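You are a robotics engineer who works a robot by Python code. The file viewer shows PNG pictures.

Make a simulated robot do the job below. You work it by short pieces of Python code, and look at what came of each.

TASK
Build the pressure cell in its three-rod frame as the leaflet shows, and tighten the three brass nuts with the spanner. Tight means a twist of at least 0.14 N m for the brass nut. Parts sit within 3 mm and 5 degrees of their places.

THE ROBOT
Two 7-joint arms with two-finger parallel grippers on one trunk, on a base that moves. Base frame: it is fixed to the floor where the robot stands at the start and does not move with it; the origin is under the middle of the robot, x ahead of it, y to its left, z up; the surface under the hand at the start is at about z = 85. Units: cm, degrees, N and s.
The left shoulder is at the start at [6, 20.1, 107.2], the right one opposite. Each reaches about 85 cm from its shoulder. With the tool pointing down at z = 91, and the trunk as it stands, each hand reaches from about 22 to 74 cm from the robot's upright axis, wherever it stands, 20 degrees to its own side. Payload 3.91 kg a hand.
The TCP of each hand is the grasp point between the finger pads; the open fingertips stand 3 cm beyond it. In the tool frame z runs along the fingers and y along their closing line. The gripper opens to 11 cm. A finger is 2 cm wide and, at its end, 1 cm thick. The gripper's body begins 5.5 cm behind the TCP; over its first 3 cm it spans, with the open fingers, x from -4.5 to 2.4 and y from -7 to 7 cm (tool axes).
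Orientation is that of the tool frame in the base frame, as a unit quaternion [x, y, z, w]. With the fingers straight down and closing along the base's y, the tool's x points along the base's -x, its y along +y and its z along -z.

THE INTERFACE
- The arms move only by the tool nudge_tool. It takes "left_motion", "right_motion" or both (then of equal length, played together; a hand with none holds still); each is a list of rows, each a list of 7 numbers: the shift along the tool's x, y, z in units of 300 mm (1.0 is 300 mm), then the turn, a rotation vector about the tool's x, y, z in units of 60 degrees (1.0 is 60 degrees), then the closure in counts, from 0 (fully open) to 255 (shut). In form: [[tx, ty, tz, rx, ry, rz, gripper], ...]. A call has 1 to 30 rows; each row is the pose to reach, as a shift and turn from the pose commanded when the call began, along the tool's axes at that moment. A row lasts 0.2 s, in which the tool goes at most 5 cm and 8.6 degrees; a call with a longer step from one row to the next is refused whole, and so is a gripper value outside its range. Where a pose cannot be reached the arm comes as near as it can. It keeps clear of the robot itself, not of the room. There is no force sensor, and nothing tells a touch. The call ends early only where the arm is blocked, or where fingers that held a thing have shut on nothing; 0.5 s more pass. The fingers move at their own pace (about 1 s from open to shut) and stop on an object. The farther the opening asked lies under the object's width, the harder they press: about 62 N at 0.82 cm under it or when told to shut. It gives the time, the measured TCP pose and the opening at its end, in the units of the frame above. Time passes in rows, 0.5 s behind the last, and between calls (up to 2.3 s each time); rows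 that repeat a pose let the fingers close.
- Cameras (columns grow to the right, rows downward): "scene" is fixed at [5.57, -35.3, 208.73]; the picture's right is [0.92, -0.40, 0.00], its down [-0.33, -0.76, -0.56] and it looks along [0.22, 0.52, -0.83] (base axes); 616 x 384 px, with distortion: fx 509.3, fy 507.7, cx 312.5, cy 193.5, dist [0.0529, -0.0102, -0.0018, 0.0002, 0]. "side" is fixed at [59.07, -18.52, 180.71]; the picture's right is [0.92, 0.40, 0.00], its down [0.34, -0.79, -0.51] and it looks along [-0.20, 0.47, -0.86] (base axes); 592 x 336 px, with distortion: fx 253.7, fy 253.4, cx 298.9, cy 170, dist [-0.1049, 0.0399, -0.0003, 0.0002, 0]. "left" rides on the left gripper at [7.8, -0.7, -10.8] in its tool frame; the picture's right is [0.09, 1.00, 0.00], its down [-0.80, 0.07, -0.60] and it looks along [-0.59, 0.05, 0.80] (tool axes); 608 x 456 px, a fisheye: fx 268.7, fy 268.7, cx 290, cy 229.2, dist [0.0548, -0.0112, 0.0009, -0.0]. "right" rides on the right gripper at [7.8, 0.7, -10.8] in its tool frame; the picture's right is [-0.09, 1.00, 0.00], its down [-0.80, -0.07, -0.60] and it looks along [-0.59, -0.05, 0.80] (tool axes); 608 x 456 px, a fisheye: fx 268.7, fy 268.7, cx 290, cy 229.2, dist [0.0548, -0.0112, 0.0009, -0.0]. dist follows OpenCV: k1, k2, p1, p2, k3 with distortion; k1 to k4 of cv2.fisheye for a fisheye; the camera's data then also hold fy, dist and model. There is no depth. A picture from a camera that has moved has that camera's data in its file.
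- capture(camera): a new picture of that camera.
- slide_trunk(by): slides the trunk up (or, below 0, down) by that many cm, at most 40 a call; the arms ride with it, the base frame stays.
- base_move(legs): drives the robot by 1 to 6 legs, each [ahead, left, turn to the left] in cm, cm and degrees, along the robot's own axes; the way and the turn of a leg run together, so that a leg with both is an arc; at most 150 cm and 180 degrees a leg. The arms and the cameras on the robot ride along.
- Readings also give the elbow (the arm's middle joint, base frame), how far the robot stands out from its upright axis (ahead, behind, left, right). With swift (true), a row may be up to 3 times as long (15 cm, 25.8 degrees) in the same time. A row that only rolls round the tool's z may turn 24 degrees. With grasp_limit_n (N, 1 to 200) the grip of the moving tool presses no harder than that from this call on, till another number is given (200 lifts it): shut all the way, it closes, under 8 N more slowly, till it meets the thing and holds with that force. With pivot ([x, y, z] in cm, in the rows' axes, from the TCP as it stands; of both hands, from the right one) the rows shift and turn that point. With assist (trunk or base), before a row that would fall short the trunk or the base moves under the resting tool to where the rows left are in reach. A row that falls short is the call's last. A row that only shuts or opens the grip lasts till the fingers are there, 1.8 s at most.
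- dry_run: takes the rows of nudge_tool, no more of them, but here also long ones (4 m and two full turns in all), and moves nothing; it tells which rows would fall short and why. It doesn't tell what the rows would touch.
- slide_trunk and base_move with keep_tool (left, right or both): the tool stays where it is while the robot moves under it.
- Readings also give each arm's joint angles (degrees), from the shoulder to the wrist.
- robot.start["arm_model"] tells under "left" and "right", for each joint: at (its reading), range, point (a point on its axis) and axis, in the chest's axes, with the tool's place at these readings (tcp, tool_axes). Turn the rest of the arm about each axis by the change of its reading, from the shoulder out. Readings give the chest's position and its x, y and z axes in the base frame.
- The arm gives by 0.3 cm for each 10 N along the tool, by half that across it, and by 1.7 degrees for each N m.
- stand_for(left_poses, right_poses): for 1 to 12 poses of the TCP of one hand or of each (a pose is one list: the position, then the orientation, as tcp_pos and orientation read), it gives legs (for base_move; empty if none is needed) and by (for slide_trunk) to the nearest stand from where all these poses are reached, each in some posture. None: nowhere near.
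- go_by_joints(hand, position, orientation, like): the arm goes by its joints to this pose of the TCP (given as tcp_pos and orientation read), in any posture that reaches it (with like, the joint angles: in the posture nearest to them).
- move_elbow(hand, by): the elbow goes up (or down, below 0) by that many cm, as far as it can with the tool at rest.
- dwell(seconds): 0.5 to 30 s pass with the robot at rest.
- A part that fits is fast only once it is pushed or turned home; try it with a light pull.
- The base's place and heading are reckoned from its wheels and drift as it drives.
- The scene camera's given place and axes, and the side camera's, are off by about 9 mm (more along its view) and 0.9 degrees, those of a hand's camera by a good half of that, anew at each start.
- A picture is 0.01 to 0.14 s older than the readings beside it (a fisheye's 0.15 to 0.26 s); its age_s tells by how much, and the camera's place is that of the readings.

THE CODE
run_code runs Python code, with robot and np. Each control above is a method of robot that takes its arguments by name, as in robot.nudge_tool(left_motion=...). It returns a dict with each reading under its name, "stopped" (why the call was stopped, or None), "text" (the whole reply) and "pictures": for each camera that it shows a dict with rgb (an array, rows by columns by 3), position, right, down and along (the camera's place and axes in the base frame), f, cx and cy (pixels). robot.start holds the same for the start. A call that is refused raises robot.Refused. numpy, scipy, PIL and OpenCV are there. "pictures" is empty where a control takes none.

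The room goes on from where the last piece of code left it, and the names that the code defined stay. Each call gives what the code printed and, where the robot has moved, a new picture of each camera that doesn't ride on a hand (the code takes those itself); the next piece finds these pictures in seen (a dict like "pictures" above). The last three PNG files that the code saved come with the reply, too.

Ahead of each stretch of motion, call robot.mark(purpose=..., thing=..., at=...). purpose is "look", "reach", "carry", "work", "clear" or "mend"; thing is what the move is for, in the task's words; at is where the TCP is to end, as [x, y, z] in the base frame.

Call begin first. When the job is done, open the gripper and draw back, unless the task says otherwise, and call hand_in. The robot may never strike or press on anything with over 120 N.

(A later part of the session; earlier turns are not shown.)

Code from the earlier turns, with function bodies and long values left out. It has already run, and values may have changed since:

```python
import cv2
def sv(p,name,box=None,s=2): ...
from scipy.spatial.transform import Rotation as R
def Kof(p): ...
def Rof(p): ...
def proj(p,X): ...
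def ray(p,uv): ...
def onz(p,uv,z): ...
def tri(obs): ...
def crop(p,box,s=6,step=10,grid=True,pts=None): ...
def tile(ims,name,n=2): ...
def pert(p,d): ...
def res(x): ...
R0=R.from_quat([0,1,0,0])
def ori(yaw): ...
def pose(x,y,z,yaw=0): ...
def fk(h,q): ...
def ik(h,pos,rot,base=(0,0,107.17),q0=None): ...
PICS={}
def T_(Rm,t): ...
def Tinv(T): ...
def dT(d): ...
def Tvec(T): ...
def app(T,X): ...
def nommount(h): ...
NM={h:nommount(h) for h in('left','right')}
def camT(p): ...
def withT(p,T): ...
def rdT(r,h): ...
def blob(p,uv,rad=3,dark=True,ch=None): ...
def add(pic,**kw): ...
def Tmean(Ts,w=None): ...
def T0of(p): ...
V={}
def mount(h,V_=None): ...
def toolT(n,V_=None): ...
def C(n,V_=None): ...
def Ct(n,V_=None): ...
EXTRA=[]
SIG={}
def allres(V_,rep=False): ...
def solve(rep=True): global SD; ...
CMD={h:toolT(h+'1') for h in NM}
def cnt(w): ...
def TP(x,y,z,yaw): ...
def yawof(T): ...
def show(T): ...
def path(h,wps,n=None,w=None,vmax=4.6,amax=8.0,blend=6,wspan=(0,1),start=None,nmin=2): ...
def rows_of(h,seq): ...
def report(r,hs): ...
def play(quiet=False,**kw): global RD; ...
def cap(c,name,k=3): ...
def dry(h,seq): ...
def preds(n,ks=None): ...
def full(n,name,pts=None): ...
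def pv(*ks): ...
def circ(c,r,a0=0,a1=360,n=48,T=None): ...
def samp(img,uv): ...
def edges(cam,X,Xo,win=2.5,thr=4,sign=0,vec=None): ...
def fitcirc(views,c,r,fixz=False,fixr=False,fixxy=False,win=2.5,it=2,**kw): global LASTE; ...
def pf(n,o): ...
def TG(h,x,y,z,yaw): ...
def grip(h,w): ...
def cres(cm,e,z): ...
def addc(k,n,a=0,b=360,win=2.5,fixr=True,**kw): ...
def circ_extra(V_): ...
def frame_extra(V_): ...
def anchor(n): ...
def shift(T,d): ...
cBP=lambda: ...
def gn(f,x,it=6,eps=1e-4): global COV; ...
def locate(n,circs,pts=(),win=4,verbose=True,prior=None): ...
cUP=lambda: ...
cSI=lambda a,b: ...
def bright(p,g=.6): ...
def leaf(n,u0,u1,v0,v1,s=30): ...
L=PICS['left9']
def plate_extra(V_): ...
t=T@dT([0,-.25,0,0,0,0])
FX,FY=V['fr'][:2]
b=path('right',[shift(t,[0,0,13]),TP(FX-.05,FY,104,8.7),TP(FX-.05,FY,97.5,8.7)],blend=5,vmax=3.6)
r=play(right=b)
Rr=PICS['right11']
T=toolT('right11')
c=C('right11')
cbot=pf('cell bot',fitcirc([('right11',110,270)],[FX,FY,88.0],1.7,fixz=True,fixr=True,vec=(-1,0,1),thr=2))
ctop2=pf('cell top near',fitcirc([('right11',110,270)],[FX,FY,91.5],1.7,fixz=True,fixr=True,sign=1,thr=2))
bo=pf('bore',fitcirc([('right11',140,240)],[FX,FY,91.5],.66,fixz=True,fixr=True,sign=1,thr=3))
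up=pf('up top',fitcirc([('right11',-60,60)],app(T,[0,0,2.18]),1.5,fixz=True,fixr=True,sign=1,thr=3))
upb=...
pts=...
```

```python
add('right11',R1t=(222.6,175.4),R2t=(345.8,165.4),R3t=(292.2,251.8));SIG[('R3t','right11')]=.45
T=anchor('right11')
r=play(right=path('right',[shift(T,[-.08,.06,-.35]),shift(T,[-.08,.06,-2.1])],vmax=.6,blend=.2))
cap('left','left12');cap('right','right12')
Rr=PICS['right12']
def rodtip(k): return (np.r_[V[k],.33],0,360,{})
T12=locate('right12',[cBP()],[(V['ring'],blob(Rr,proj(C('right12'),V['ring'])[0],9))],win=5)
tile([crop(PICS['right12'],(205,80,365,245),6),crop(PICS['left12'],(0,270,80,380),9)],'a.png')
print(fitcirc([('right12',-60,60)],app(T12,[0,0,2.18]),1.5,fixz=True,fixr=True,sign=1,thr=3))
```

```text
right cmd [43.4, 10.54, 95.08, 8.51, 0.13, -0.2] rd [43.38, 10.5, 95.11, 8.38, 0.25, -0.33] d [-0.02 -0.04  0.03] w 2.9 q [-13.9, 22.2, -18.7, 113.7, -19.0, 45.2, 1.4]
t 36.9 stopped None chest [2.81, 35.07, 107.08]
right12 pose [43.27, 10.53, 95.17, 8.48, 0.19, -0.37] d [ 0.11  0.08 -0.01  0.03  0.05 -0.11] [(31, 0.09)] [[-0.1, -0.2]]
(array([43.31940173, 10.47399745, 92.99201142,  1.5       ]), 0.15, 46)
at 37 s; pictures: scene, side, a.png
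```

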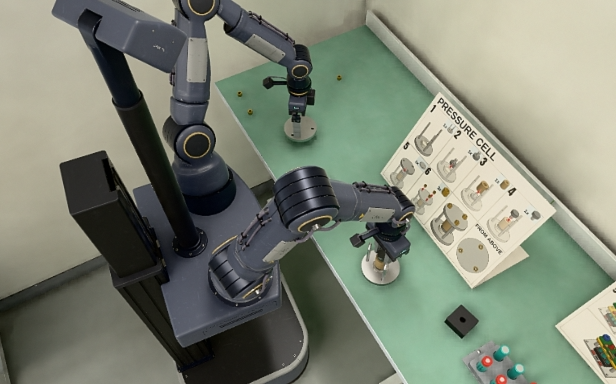

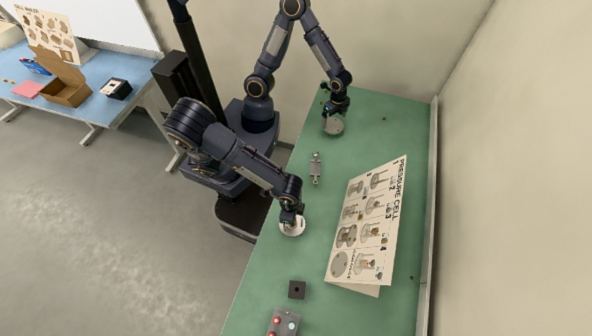

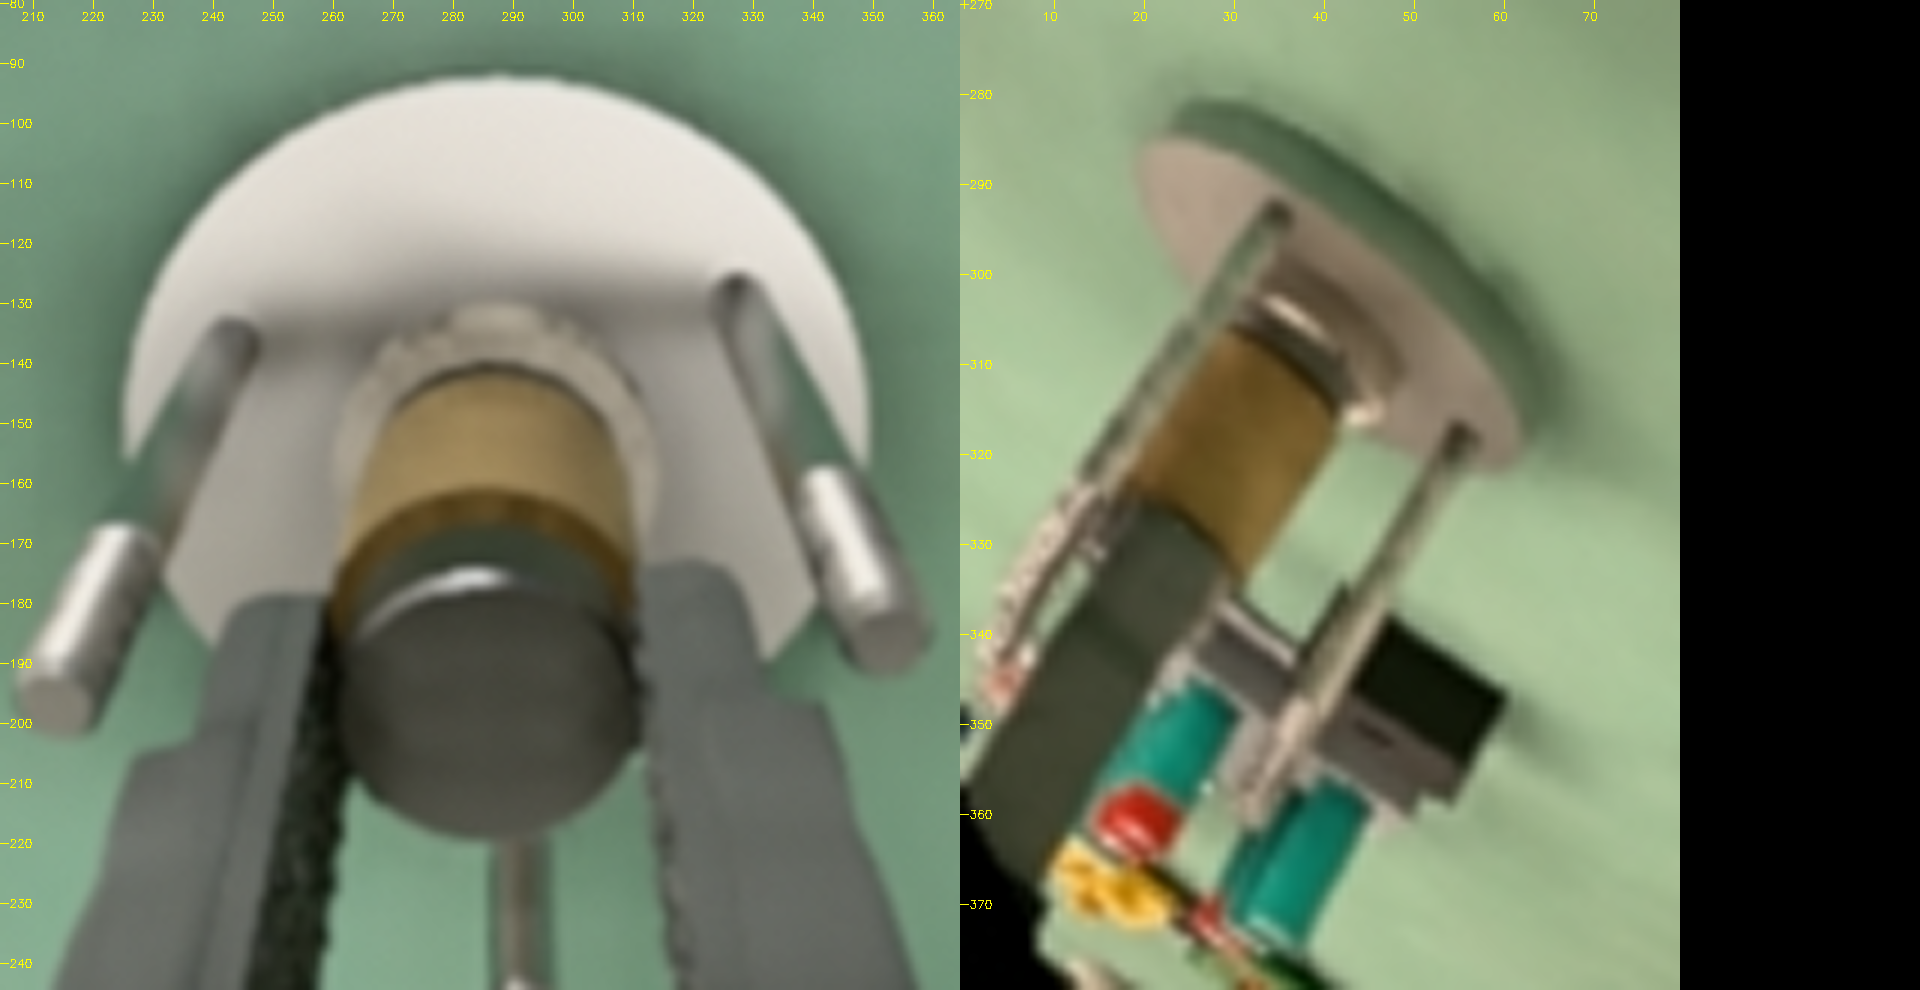

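```python
FX,FY=V['fr'][:2]
PARK=T_(R.from_euler('z',-10,degrees=True)*R.from_euler('x',22,degrees=True)*R0,[40.3,-7.2,92.5])
c=withT(PICS['right12'],PARK@mount('right'));print(PARK[:3,2],c['position'],proj(c,[V['R1t'],V['R2t'],V['R3t'],V['R2t']+[0,0,2],V['BP'][:3]]).round(0))
robot.mark(purpose='clear',thing='upper piston of the pressure cell',at=list(PARK[:3,3]))
T=CMD['right']
b=path('right',[shift(T,[0,0,8]),shift(TP(41,-4,103,-4),[0,0,0]),PARK],blend=4,vmax=3.5);dry('right',b)
print([show(x[0]) for x in b])
play(right=grip('right',4.6),quiet=True)
b=path('right',[shift(T,[0,0,8]),TP(41,-4,103,-4),PARK],blend=4,vmax=3.5)
px,py,pz,_=V['PL']
t=TP(px,py,90.35,V['pa'][0])
robot.mark(purpose='reach',thing='top plate of the frame',at=[px,py,90.35])
a=path('left',[shift(t,[0,0,2.5]),t],n=len(b),blend=1)
r=play(left=a,right=b)
cap('left','left13');cap('right','right13');full('left13','l.png');full('right13','r.png')
```

```text
[ 0.06504975  0.36891548 -0.92718385] [ 32.14975199  -9.2968974  103.23392575] [[498. 174.]
 [538. 138.]
 [509. 210.]
 [559. 148.]
 [432. 136.]]
every row is in reach
[[43.4, 10.54, 95.92, 8.51, 0.13, -0.2], [43.4, 10.54, 98.45, 8.51, 0.13, -0.2], [43.32, 10.08, 101.35, 8.11, 0.12, -0.2], [43.02, 8.23, 102.84, 6.52, 0.11, -0.17], [42.5, 5.12, 103.05, 3.85, 0.08, -0.13], [41.96, 1.79, 103.03, 0.98, 0.05, -0.08], [41.42, -1.44, 102.88, -1.84, 0.05, 0.24], [41.0, -3.83, 101.58, -4.29, 0.37, 2.94], [40.73, -5.24, 98.94, -6.32, 1.2, 8.39], [40.51, -6.22, 95.72, -8.17, 2.38, 14.89], [40.35, -6.95, 93.31, -9.54, 3.37, 19.6], [40.3, -7.2, 92.5, -10.0, 3.73, 21.14]]
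left cmd [42.17, 61.06, 90.35, -30.98, 0.0, 0.0] rd [41.89, 60.79, 90.3, -31.1, 0.47, -0.01] d [-0.28 -0.27 -0.05] w 10.98 q [10.5, 25.5, 3.7, 118.3, -35.8, 38.6, -9.6]
right cmd [40.3, -7.2, 92.5, -10.0, 3.73, 21.14] rd [40.21, -7.3, 92.54, -10.06, 3.81, 21.45] d [-0.09 -0.1   0.04] w 4.59 q [23.7, 25.3, -23.0, 98.4, 16.2, 57.8, -44.1]
t 41.4 stopped None chest [2.9, 35.0, 107.06]
at 41 s; pictures: scene, side, l.png, r.png
```

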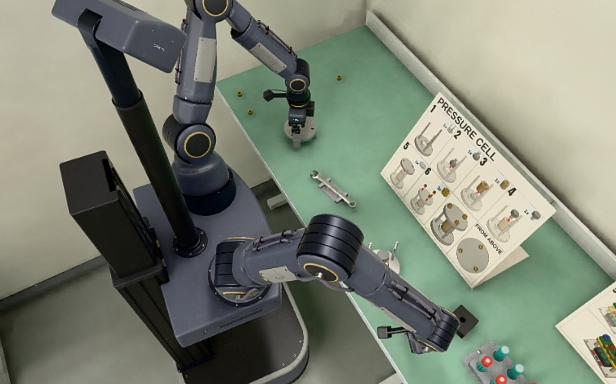

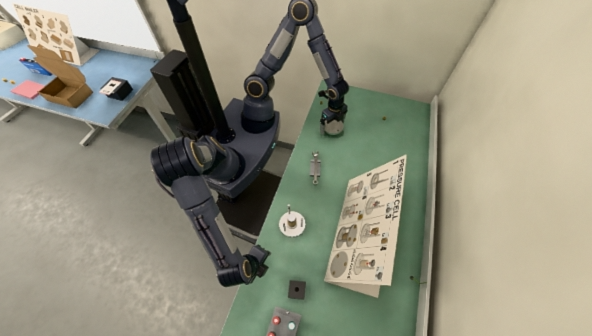

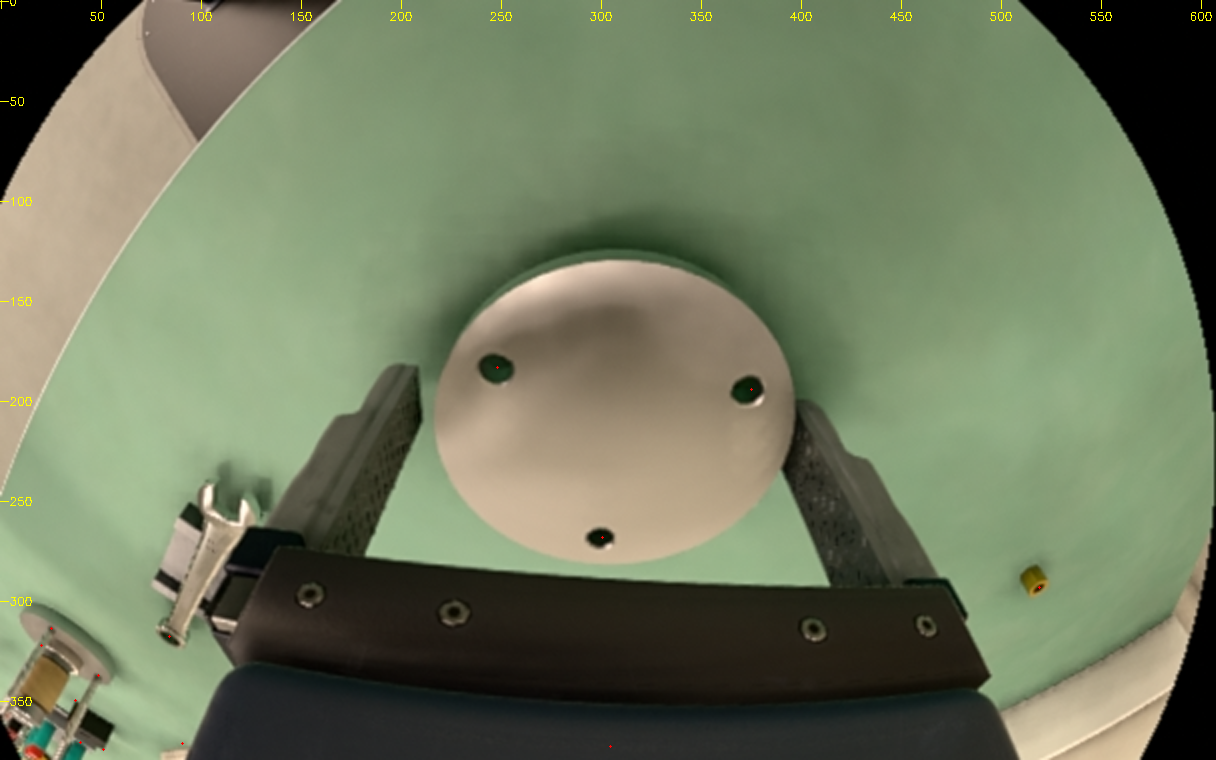

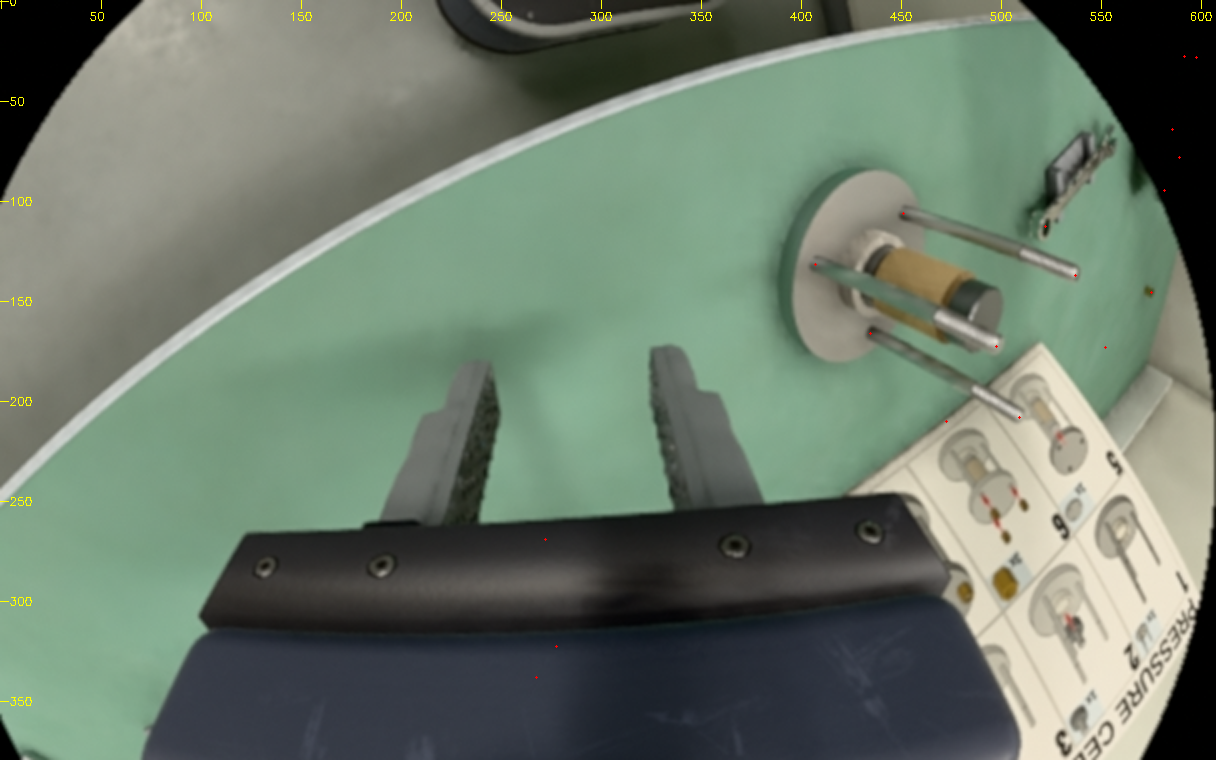

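```python
L=PICS['left13'];Rr=PICS['right13']
T13=locate('left13',[(V['PL'],0,360,dict(vec=(-1,.5,0)))],[(V['N3'],blob(L,(518.5,293),3))],win=4)
print(app(Tinv(T13),V['PL'][:3]))
print('thick',fitcirc([('left13',110,190)],V['PL'][:3]-[0,0,.9],5.0,fixr=True,fixxy=True,sign=-1,thr=2))
tile([crop(Rr,(380,75,550,220),7)],'a.png',1)
tile([crop(L,(230,168,266,200),12,5),crop(L,(355,178,391,210),12,5),crop(L,(282,252,318,284),12,5)],'b.png',3)
```

```text
left13 pose [41.9, 60.91, 90.3, -31.25, 0.41, -0.01] d [ 0.1   0.06 -0.06  0.1   0.04  0.13] [(48, 0.11)] [[-0.3, -0.1]]
[-0.14768094  0.26264265  1.6016064 ]
thick (array([42.17492016, 61.05853309, 87.68733843,  5.        ]), 0.06, 43)
at 41 s; pictures: a.png, b.png
```

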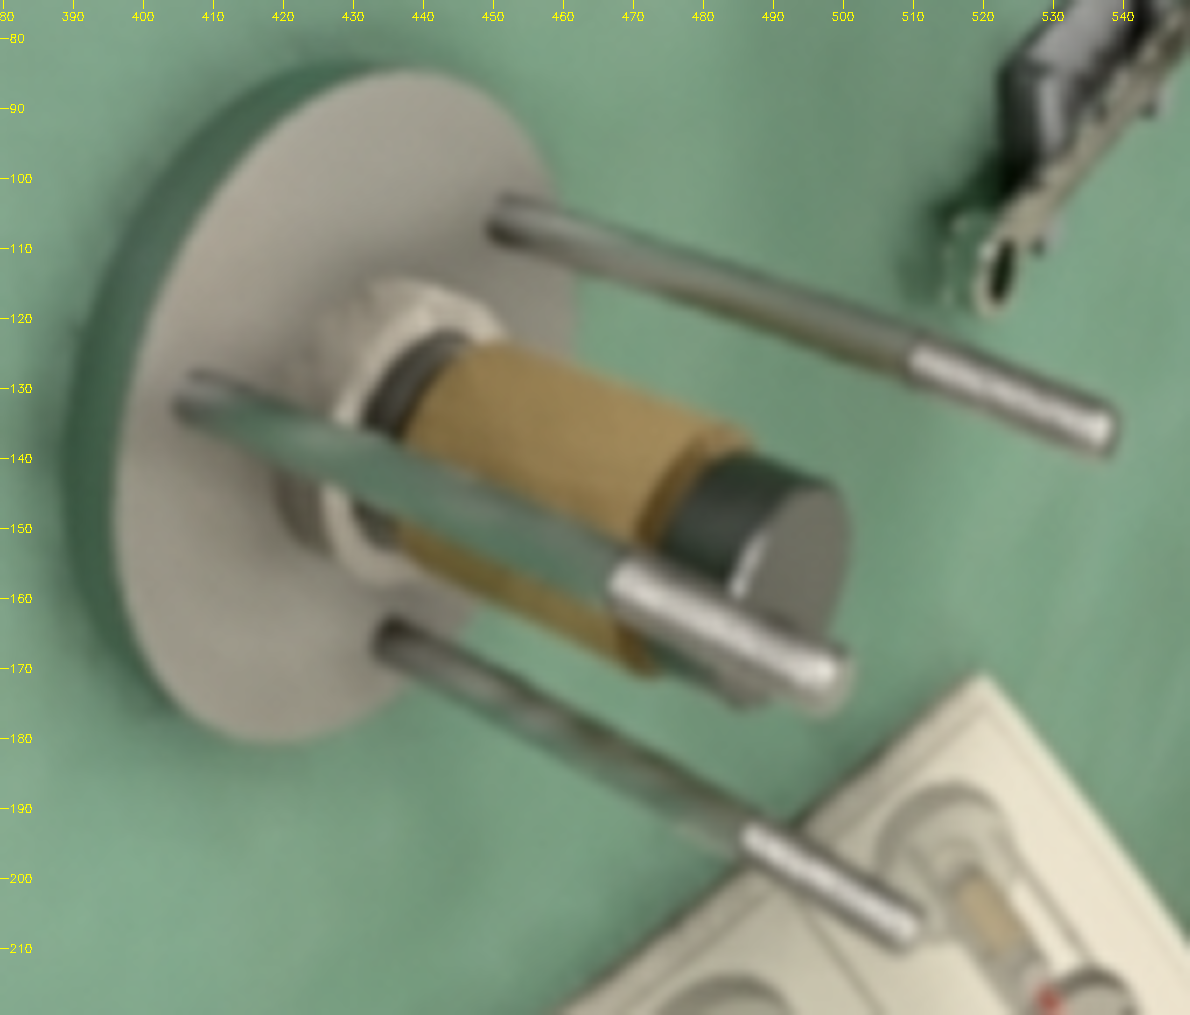

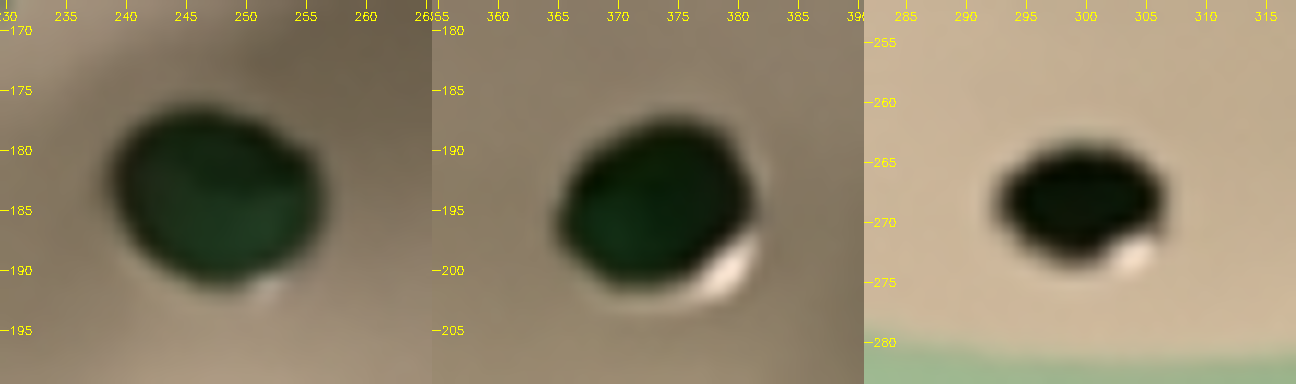

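```python
add('right13',R1t=(499,171.8),R2t=(537.8,136),R3t=(510,207.7),R1b=(407,130.8),R2b=(451.5,106),R3b=(435.2,166.2),ring=(522.6,113.6))
SIG[('ring','right13')]=1
solve(False);addc('BP','right13',vec=(-1,.7,0),thr=3);solve(False);pv('fr','BP','R1t','PL')
t=CMD['left']@dT([-.1,.2,0,0,0,0])
r=play(left=[(t,cnt(10.7)),(t,255)],grasp_limit_n=45)
cap('left','left14');L=PICS['left14']
T14=locate('left14',[],[(V['N3'],blob(L,proj(C('left14'),V['N3'])[0],3))])
T14[2,3]=T13[2,3];PICS['left14']['T0']=T14
def platefit(n,z):
    c=C(n);T=toolT(n)
    p=fitcirc([n],[*T[:2,3],z],5.0,fixz=True,win=5,it=3,vec=(-1,.5,0));p0=p[0]
    y=yawof(T);an=[]
    for i in range(3):
        a=np.radians(y+120*i);h=fitcirc([n],p0[:3]+3.79*np.array([np.cos(a),np.sin(a),0]),.48,fixz=True,sign=1)[0]
        d=h[:3]-p0[:3];an.append([(np.degrees(np.arctan2(d[1],d[0]))-120*i+180)%360-180,np.linalg.norm(d),h[3]])
    print(p,np.round(an,2));return p0,np.mean(an,0)[0]
p0,pa=platefit('left14',V['PL'][2])
PIN=Tinv(T14)@T_(R.from_euler('z',pa,degrees=True),p0[:3]);print(show(T14),PIN.round(3))
```

```text
BP right13 [43.42 10.52 85.99  4.99] 39
fr [43.41 10.53  8.6   3.79] [0.05 0.04 0.16 0.01]
BP [43.41 10.53 85.99  5.02] [0.05 0.04 0.08 0.01]
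R1t [42.03  7.01 95.42] [0.05 0.04 0.07]
PL [42.17 61.06 88.7   5.01] [0.06 0.05 0.08 0.01]
left cmd [42.36, 61.18, 90.35, -30.98, 0.0, 0.0] rd [42.05, 61.11, 90.25, -31.1, 0.36, 0.02] d [-0.31 -0.07 -0.1 ] w 9.96 q [10.7, 25.8, 3.7, 117.7, -35.5, 39.0, -10.0]
t 43.0 stopped None chest [2.91, 35.0, 107.05]
left14 pose [42.1, 61.0, 90.21, -31.11, 0.32, 0.01] d [-0.03 -0.02  0.01  0.03 -0.    0.06] [] [[-0.1, 0.0]]
(array([42.18403977, 60.96746412, 88.70167674,  5.03120134]), 0.1, 48) [[-31.2    3.78   0.42]
 [-30.03   3.82   0.42]
 [-31.77   3.83   0.43]]
[42.1, 61.0, 90.3, -31.11, 0.32, 0.01] [[-1.     0.002 -0.005 -0.086]
 [ 0.002  1.     0.003  0.011]
 [ 0.005  0.003 -1.     1.595]
 [ 0.     0.     0.     1.   ]]
at 43 s; pictures: scene, side
```

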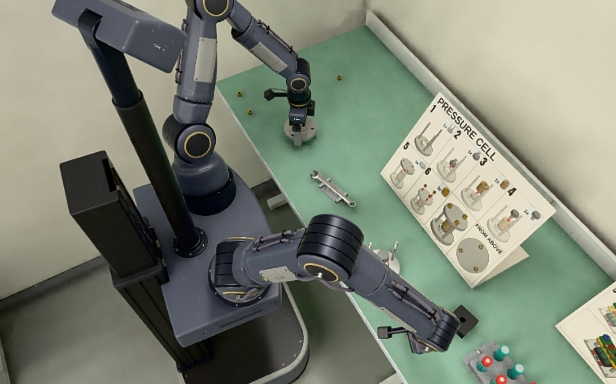

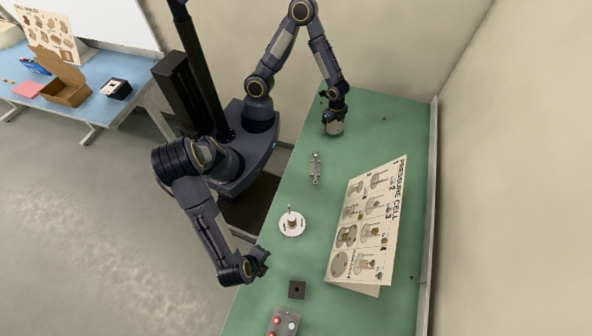

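```python
def corr(T,e,s=1):
    e=np.array(e)*s;return T_(R.from_rotvec(np.radians([e[5],-e[4],e[3]])).as_matrix()@T[:3,:3],T[:3,3]+e[:3])
def errof(Ta,Tc):
    v=np.degrees(R.from_matrix(Ta[:3,:3]@Tc[:3,:3].T).as_rotvec());return np.r_[Ta[:3,3]-Tc[:3,3],v[2],-v[1],v[0]]
FX,FY,FA,FR=V['fr']
def plateT(z): return T_(R.from_euler('z',FA,degrees=True),[FX,FY,z])@Tinv(PIN)
tg=corr(plateT(97.1),[-.06,-.3,-.1,-.5,.55,.3],-1)
robot.mark(purpose='carry',thing='top plate of the frame',at=[FX,FY,95.6])
T=CMD['left']
a=path('left',[shift(T,[0,0,11]),shift(tg,[0,0,5]),tg],blend=6,vmax=4.2)
print([show(x[0])[:4] for x in a])
r=play(left=a)
cap('left','left15');cap('right','right15');full('left15','l.png')
tile([crop(PICS['right15'],(380,75,600,250),6)],'a.png',1)
```

```text
[[42.36, 61.18, 91.39, -30.98], [42.36, 61.18, 94.5, -30.98], [42.37, 60.72, 98.22, -30.62], [42.41, 58.86, 100.6, -29.14], [42.48, 55.57, 101.62, -26.53], [42.56, 51.43, 101.82, -23.24], [42.64, 47.28, 102.02, -19.95], [42.73, 43.13, 102.23, -16.66], [42.81, 38.99, 102.43, -13.37], [42.9, 34.84, 102.63, -10.08], [42.98, 30.69, 102.83, -6.79], [43.06, 26.55, 103.03, -3.5], [43.15, 22.4, 103.23, -0.22], [43.23, 18.25, 103.43, 3.07], [43.31, 14.11, 103.63, 6.36], [43.37, 11.31, 102.42, 8.58], [43.38, 10.8, 99.83, 8.98], [43.38, 10.8, 98.79, 8.98]]
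left cmd [43.38, 10.8, 98.79, 8.98, -0.31, -0.09] rd [43.01, 10.42, 98.51, 8.83, -0.01, 0.11] d [-0.37 -0.38 -0.28] w 9.96 q [-48.3, 67.5, 11.3, 56.5, -23.0, 74.7, 72.9]
t 47.2 stopped None chest [2.91, 34.7, 107.22]
at 47 s; pictures: scene, side, l.png, a.png
```

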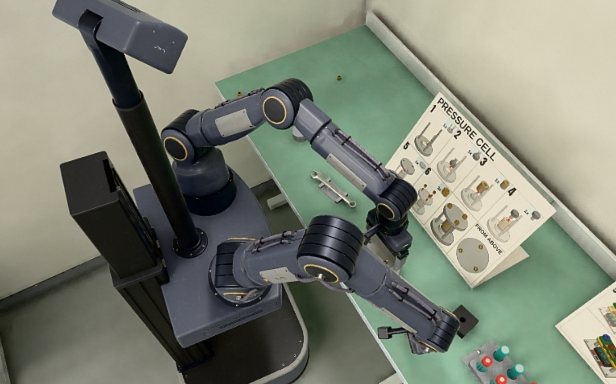

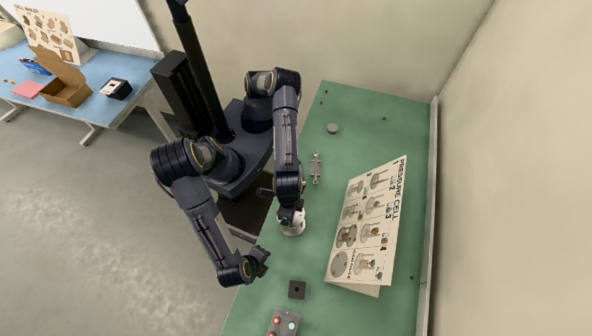

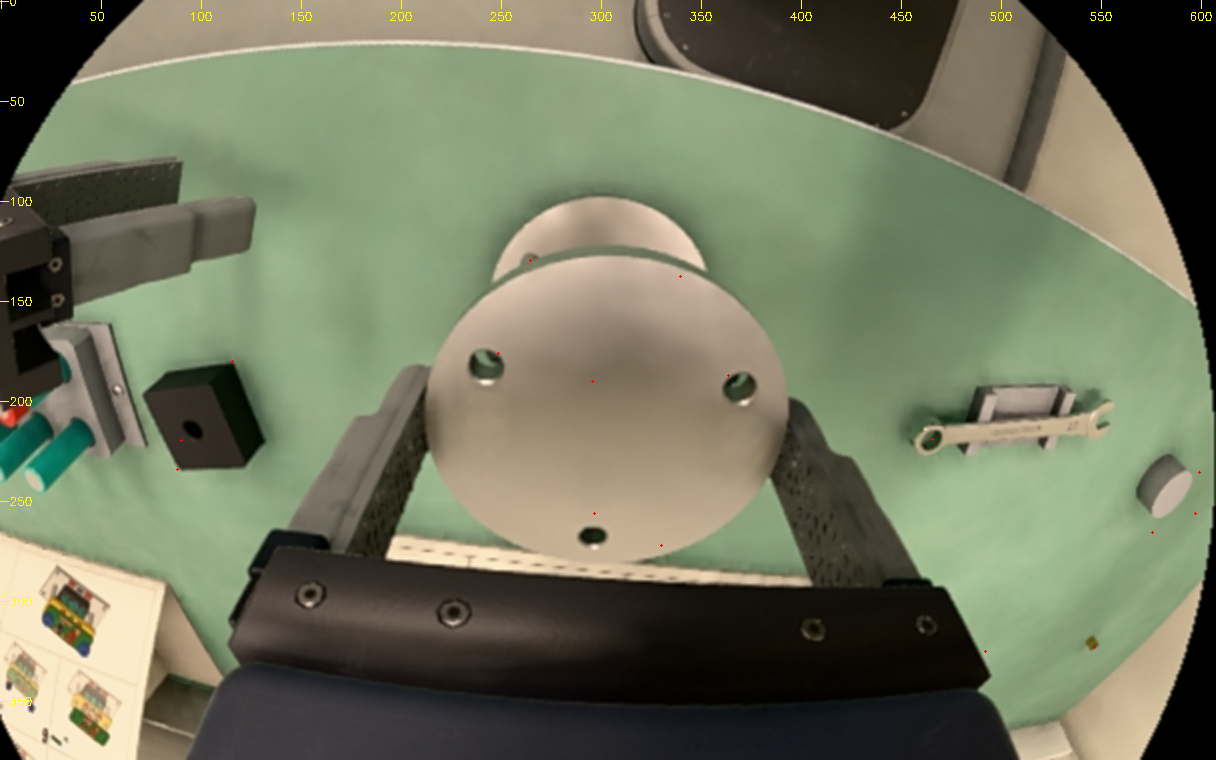

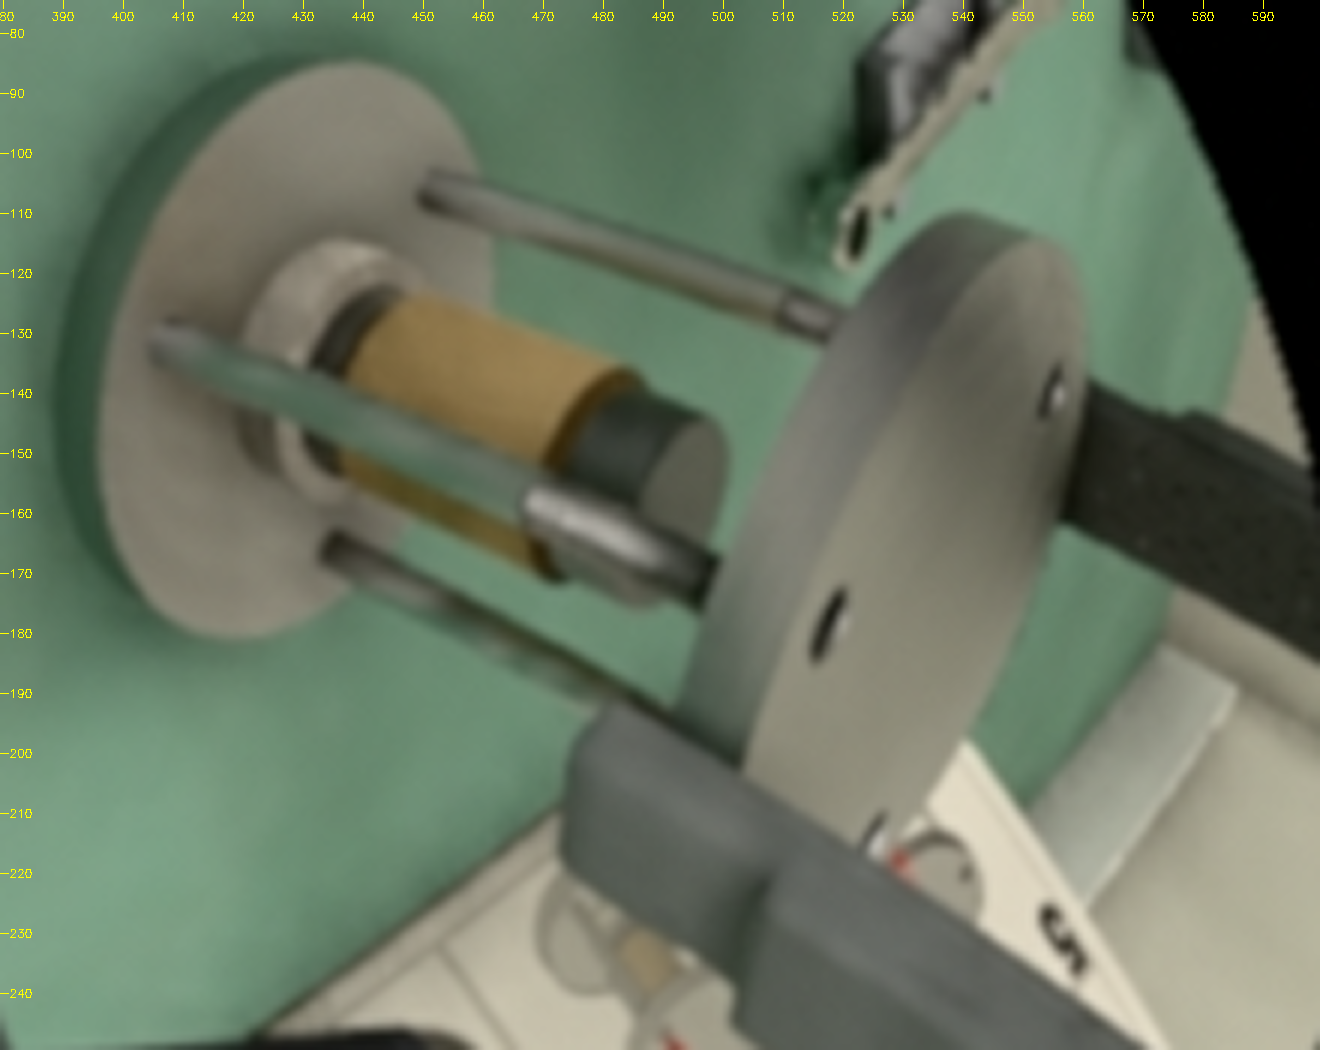

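```python
L=PICS['left15'];Rr=PICS['right15']
tile([crop(L,(65,170,140,240),8),crop(L,(445,180,610,270),5),crop(L,(225,165,261,197),14,5),crop(L,(351,177,387,209),14,5)],'b.png',2)
def locR(n,verbose=True): 
    p=PICS[n];p['Trd']=toolT('right13');p.update({k:v for k,v in withT(p,p['Trd']@NM['right']).items() if k in('position','right','down','along')})
    return locate(n,[cBP()],[(V['ring'],np.array(blob(p,(522.6,113.6),4.5))-RB)],prior=np.array([.05,.05,.05,.04,.04,.04]),verbose=verbose)
RB=np.array(blob(PICS['right13'],(522.6,113.6),4.5))-proj(C('right13'),V['ring'])[0]
print(show(toolT('right13')));locR('right15')
T15=locate('left15',[(V['BP'],115,265,dict(sign=-1))],[(V['N3'],(546.6,322.3)),(V['blkA'],(116.2,180.4)),(V['blkC'],(89.3,234.2))])
p0,pa=platefit('left15',app(T15,PIN[:3,3])[2]);print('in-hand pred',(T15@PIN)[:3,3])
o=pf('stereo',fitcirc([('left15',0,360),('right15',-10,200)],p0[:3],5.02,fixr=True,vec=(-1,.7,0),thr=2))
for i,(ul,ur) in enumerate([((242.6,182.3),(518,179)),((369.3,193.4),(555.2,140.4))]): print(tri([(C('left15'),ul),(C('right15'),ur)]),V[['R1t','R2t'][i]])
```

```text
[40.27, -7.47, 92.54, -10.0, 3.63, 21.52]
right15 pose [40.23, -7.48, 92.54, -10.0, 3.64, 21.52] d [ 0.04 -0.02 -0.01 -0.   -0.   -0.01] [(40, 0.09)] [[0.1, 0.1]]
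left15 pose [42.93, 10.33, 98.56, 8.83, 0.09, 0.15] d [ 0.08 -0.01 -0.09 -0.03 -0.08  0.07] [(45, 0.06)] [[-0.1, 0.2], [0.1, 0.1], [-0.1, 0.2]]
(array([43.01997672, 10.36416259, 96.9690087 ,  5.02186601]), 0.09, 43) [[8.72 3.77 0.42]
 [9.75 3.81 0.44]
 [8.32 3.83 0.44]]
in-hand pred [43.02013411 10.36287604 96.9690087 ]
stereo [43.011 10.362 96.999  5.02 ] (0.17, 80)
(array([41.63,  6.81, 97.03]), [[-0.4, 0.7], [-0.0, -0.7]]) [42.02793594  7.00504335 95.41634492]
(array([40.58, 13.24, 97.07]), [[-0.3, 0.5], [0.0, -0.4]]) [41.04242881 13.49890586 95.41824252]
at 47 s; pictures: b.png
```

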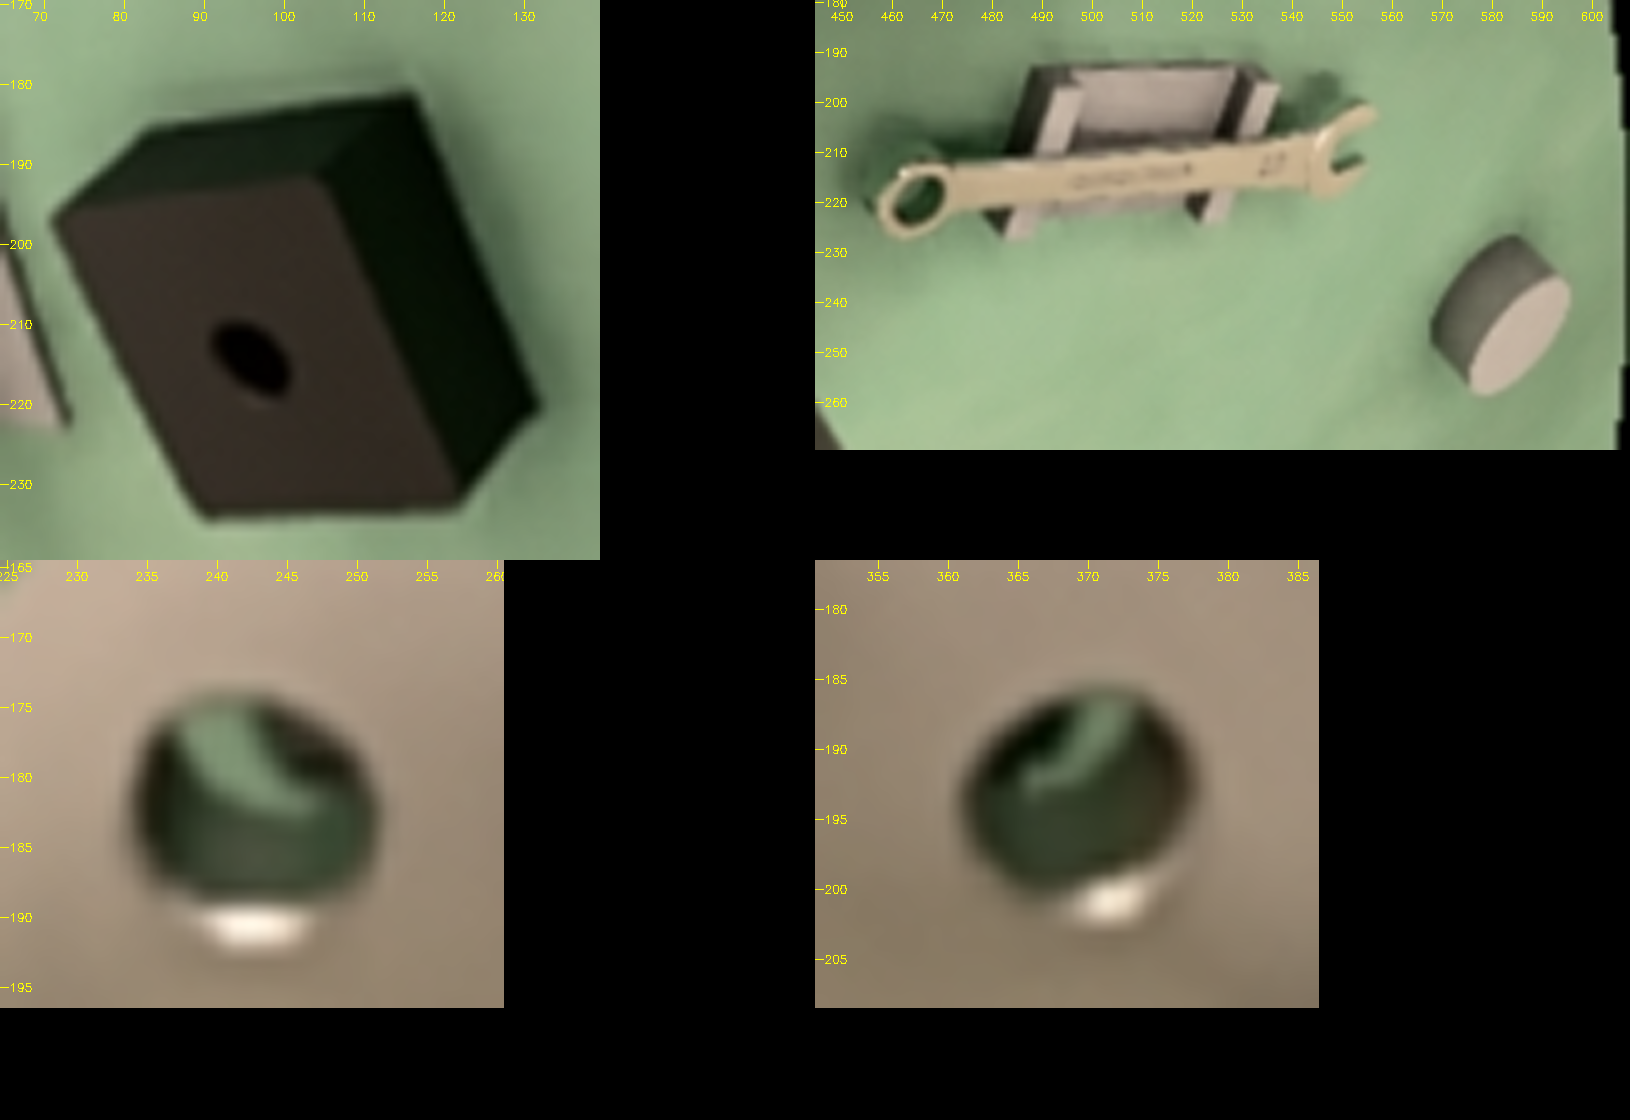

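```python
T=CMD['left']
tg=corr(T,[FX-43.02,FY-10.36,-.35,-.25,0,0])
r=play(left=path('left',[tg],vmax=.3))
cap('left','left16');cap('right','right16')
def track(n0,n1,uv,half=9,win=12,guess=None):
    a=np.asarray(PICS[n0]['rgb'],np.float32);b=np.asarray(PICS[n1]['rgb'],np.float32);s=4
    g=np.mgrid[-half*s:half*s+1,-half*s:half*s+1][::-1].transpose(1,2,0)/s;G=np.mgrid[-(half+win)*s:(half+win)*s+1,-(half+win)*s:(half+win)*s+1][::-1].transpose(1,2,0)/s
    c0=np.array(uv if guess is None else guess,float)
    m=cv2.matchTemplate(samp(b,G+c0),samp(a,g+np.array(uv)),cv2.TM_CCOEFF_NORMED);j,i=np.unravel_index(m.argmax(),m.shape)
    return c0+np.array([i,j])/s-win
def locT(n,n0,keys,circs):
    return locate(n,circs,[(V[k],track(n0,n,proj(C(n0),V[k])[0],guess=proj(C(n),V[k])[0])) for k in keys])
locR('right16')
T16=locT('left16','left15',['N3','blkA','blkC','ring'],[(V['BP'],115,265,dict(sign=-1))])
p0,pa=platefit('left16',app(T16,PIN[:3,3])[2])
o=pf('stereo',fitcirc([('left16',0,360),('right16',-10,200)],p0[:3],5.02,fixr=True,vec=(-1,.7,0),thr=2));print(V['fr'])
L=PICS['left16'];c=C('left16')
pts=np.vstack([proj(c,circ(V[k],.3,n=16)) for k in('R1t','R2t')]+[proj(c,circ([*V[k][:2],z],.46,n=16)) for k in('R1t','R2t') for z in (p0[2],)])
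tile([crop(L,(225,165,261,197),14,5,pts=pts),crop(L,(351,177,387,209),14,5,pts=pts)],'b.png',2)
```

```text
left cmd [43.77, 10.98, 98.44, 8.73, -0.31, -0.09] rd [43.44, 10.67, 98.19, 8.83, -0.01, 0.11] d [-0.33 -0.31 -0.25] w 9.96 q [-47.8, 67.7, 11.2, 56.5, -23.1, 74.3, 72.4]
t 48.8 stopped None chest [2.91, 34.69, 107.22]
right16 pose [40.23, -7.48, 92.54, -10.0, 3.64, 21.52] d [ 0.04 -0.02 -0.01 -0.   -0.   -0.01] [(39, 0.07)] [[0.1, 0.1]]
left16 pose [43.41, 10.62, 98.21, 8.81, 0.08, 0.13] d [ 0.01 -0.04 -0.06 -0.03 -0.09  0.02] [(47, 0.07)] [[-0.1, 0.2], [0.0, -0.0], [0.0, 0.2], [0.0, 0.0]]
(array([43.49568945, 10.64567364, 96.61927717,  5.02254918]), 0.08, 43) [[ 8.68  3.77  0.42]
 [10.16  3.81  0.45]
 [ 8.07  3.83  0.46]]
stereo [43.485 10.642 96.656  5.02 ] (0.19, 78)
[43.41092265 10.53358369  8.59885282  3.79420949]
at 49 s; pictures: scene, side, b.png
```

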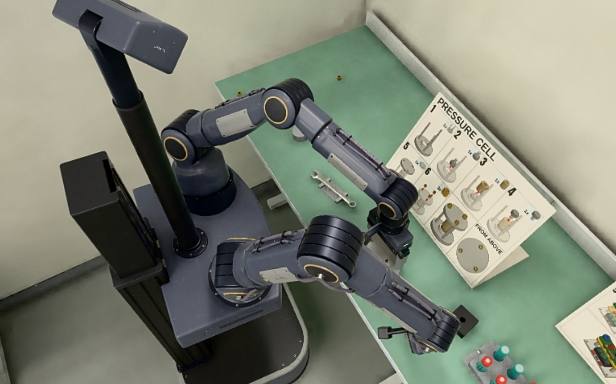

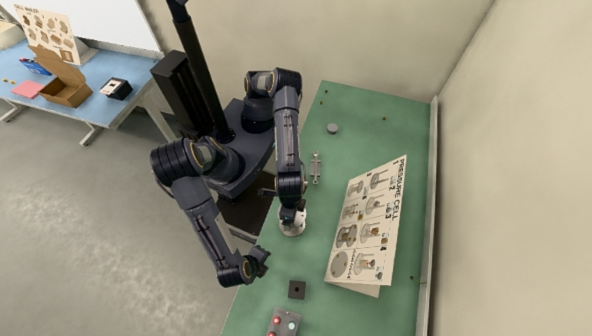

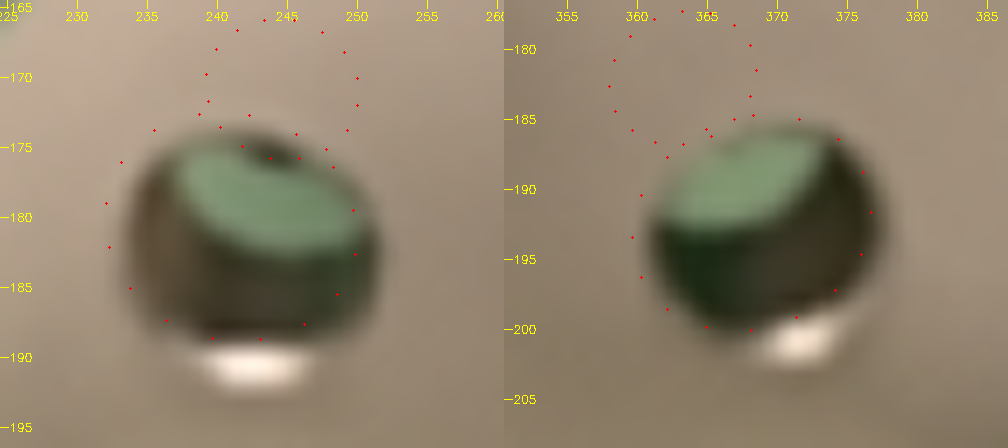

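```python
T=CMD['left']
tg=corr(T,[-.075,-.085,-.1,-.2,0,0])
r=play(left=path('left',[tg,shift(tg,[0,0,-.85])],vmax=.25,blend=.05))
cap('left','left17');cap('right','right17')
locR('right17')
T17=locT('left17','left15',['N3','blkA','blkC','ring'],[(V['BP'],115,265,dict(sign=-1))])
p0,pa=platefit('left17',app(T17,PIN[:3,3])[2])
tile([crop(PICS['left17'],(205,90,405,290),4),crop(PICS['right17'],(380,75,580,250),4)],'a.png',2)
```

```text
left cmd [43.7, 10.89, 97.49, 8.53, -0.31, -0.08] rd [43.39, 10.57, 97.17, 8.26, -0.01, 0.11] d [-0.31 -0.32 -0.32] w 9.96 q [-47.7, 68.3, 11.0, 57.2, -23.3, 73.2, 72.3]
t 50.4 stopped None chest [2.94, 34.69, 107.22]
right17 pose [40.65, -7.4, 92.99, -10.16, 3.74, 21.69] d [-0.36  0.29 -0.37 -0.2  -0.07  0.14] [(5, 0.82)] [[3.5, 4.1]]
left17 pose [43.3, 10.59, 97.35, 8.42, 0.08, 0.09] d [ 0.07  0.02 -0.18  0.09 -0.03 -0.06] [(46, 0.08)] [[-0.1, 0.0], [-0.2, 0.2], [-0.0, 0.1], [0.2, 0.1]]
(array([43.3940265 , 10.61240293, 95.75490257,  5.02705709]), 0.11, 48) [[8.28 3.75 0.43]
 [9.68 3.8  0.43]
 [7.68 3.84 0.44]]
at 50 s; pictures: scene, side, a.png
```

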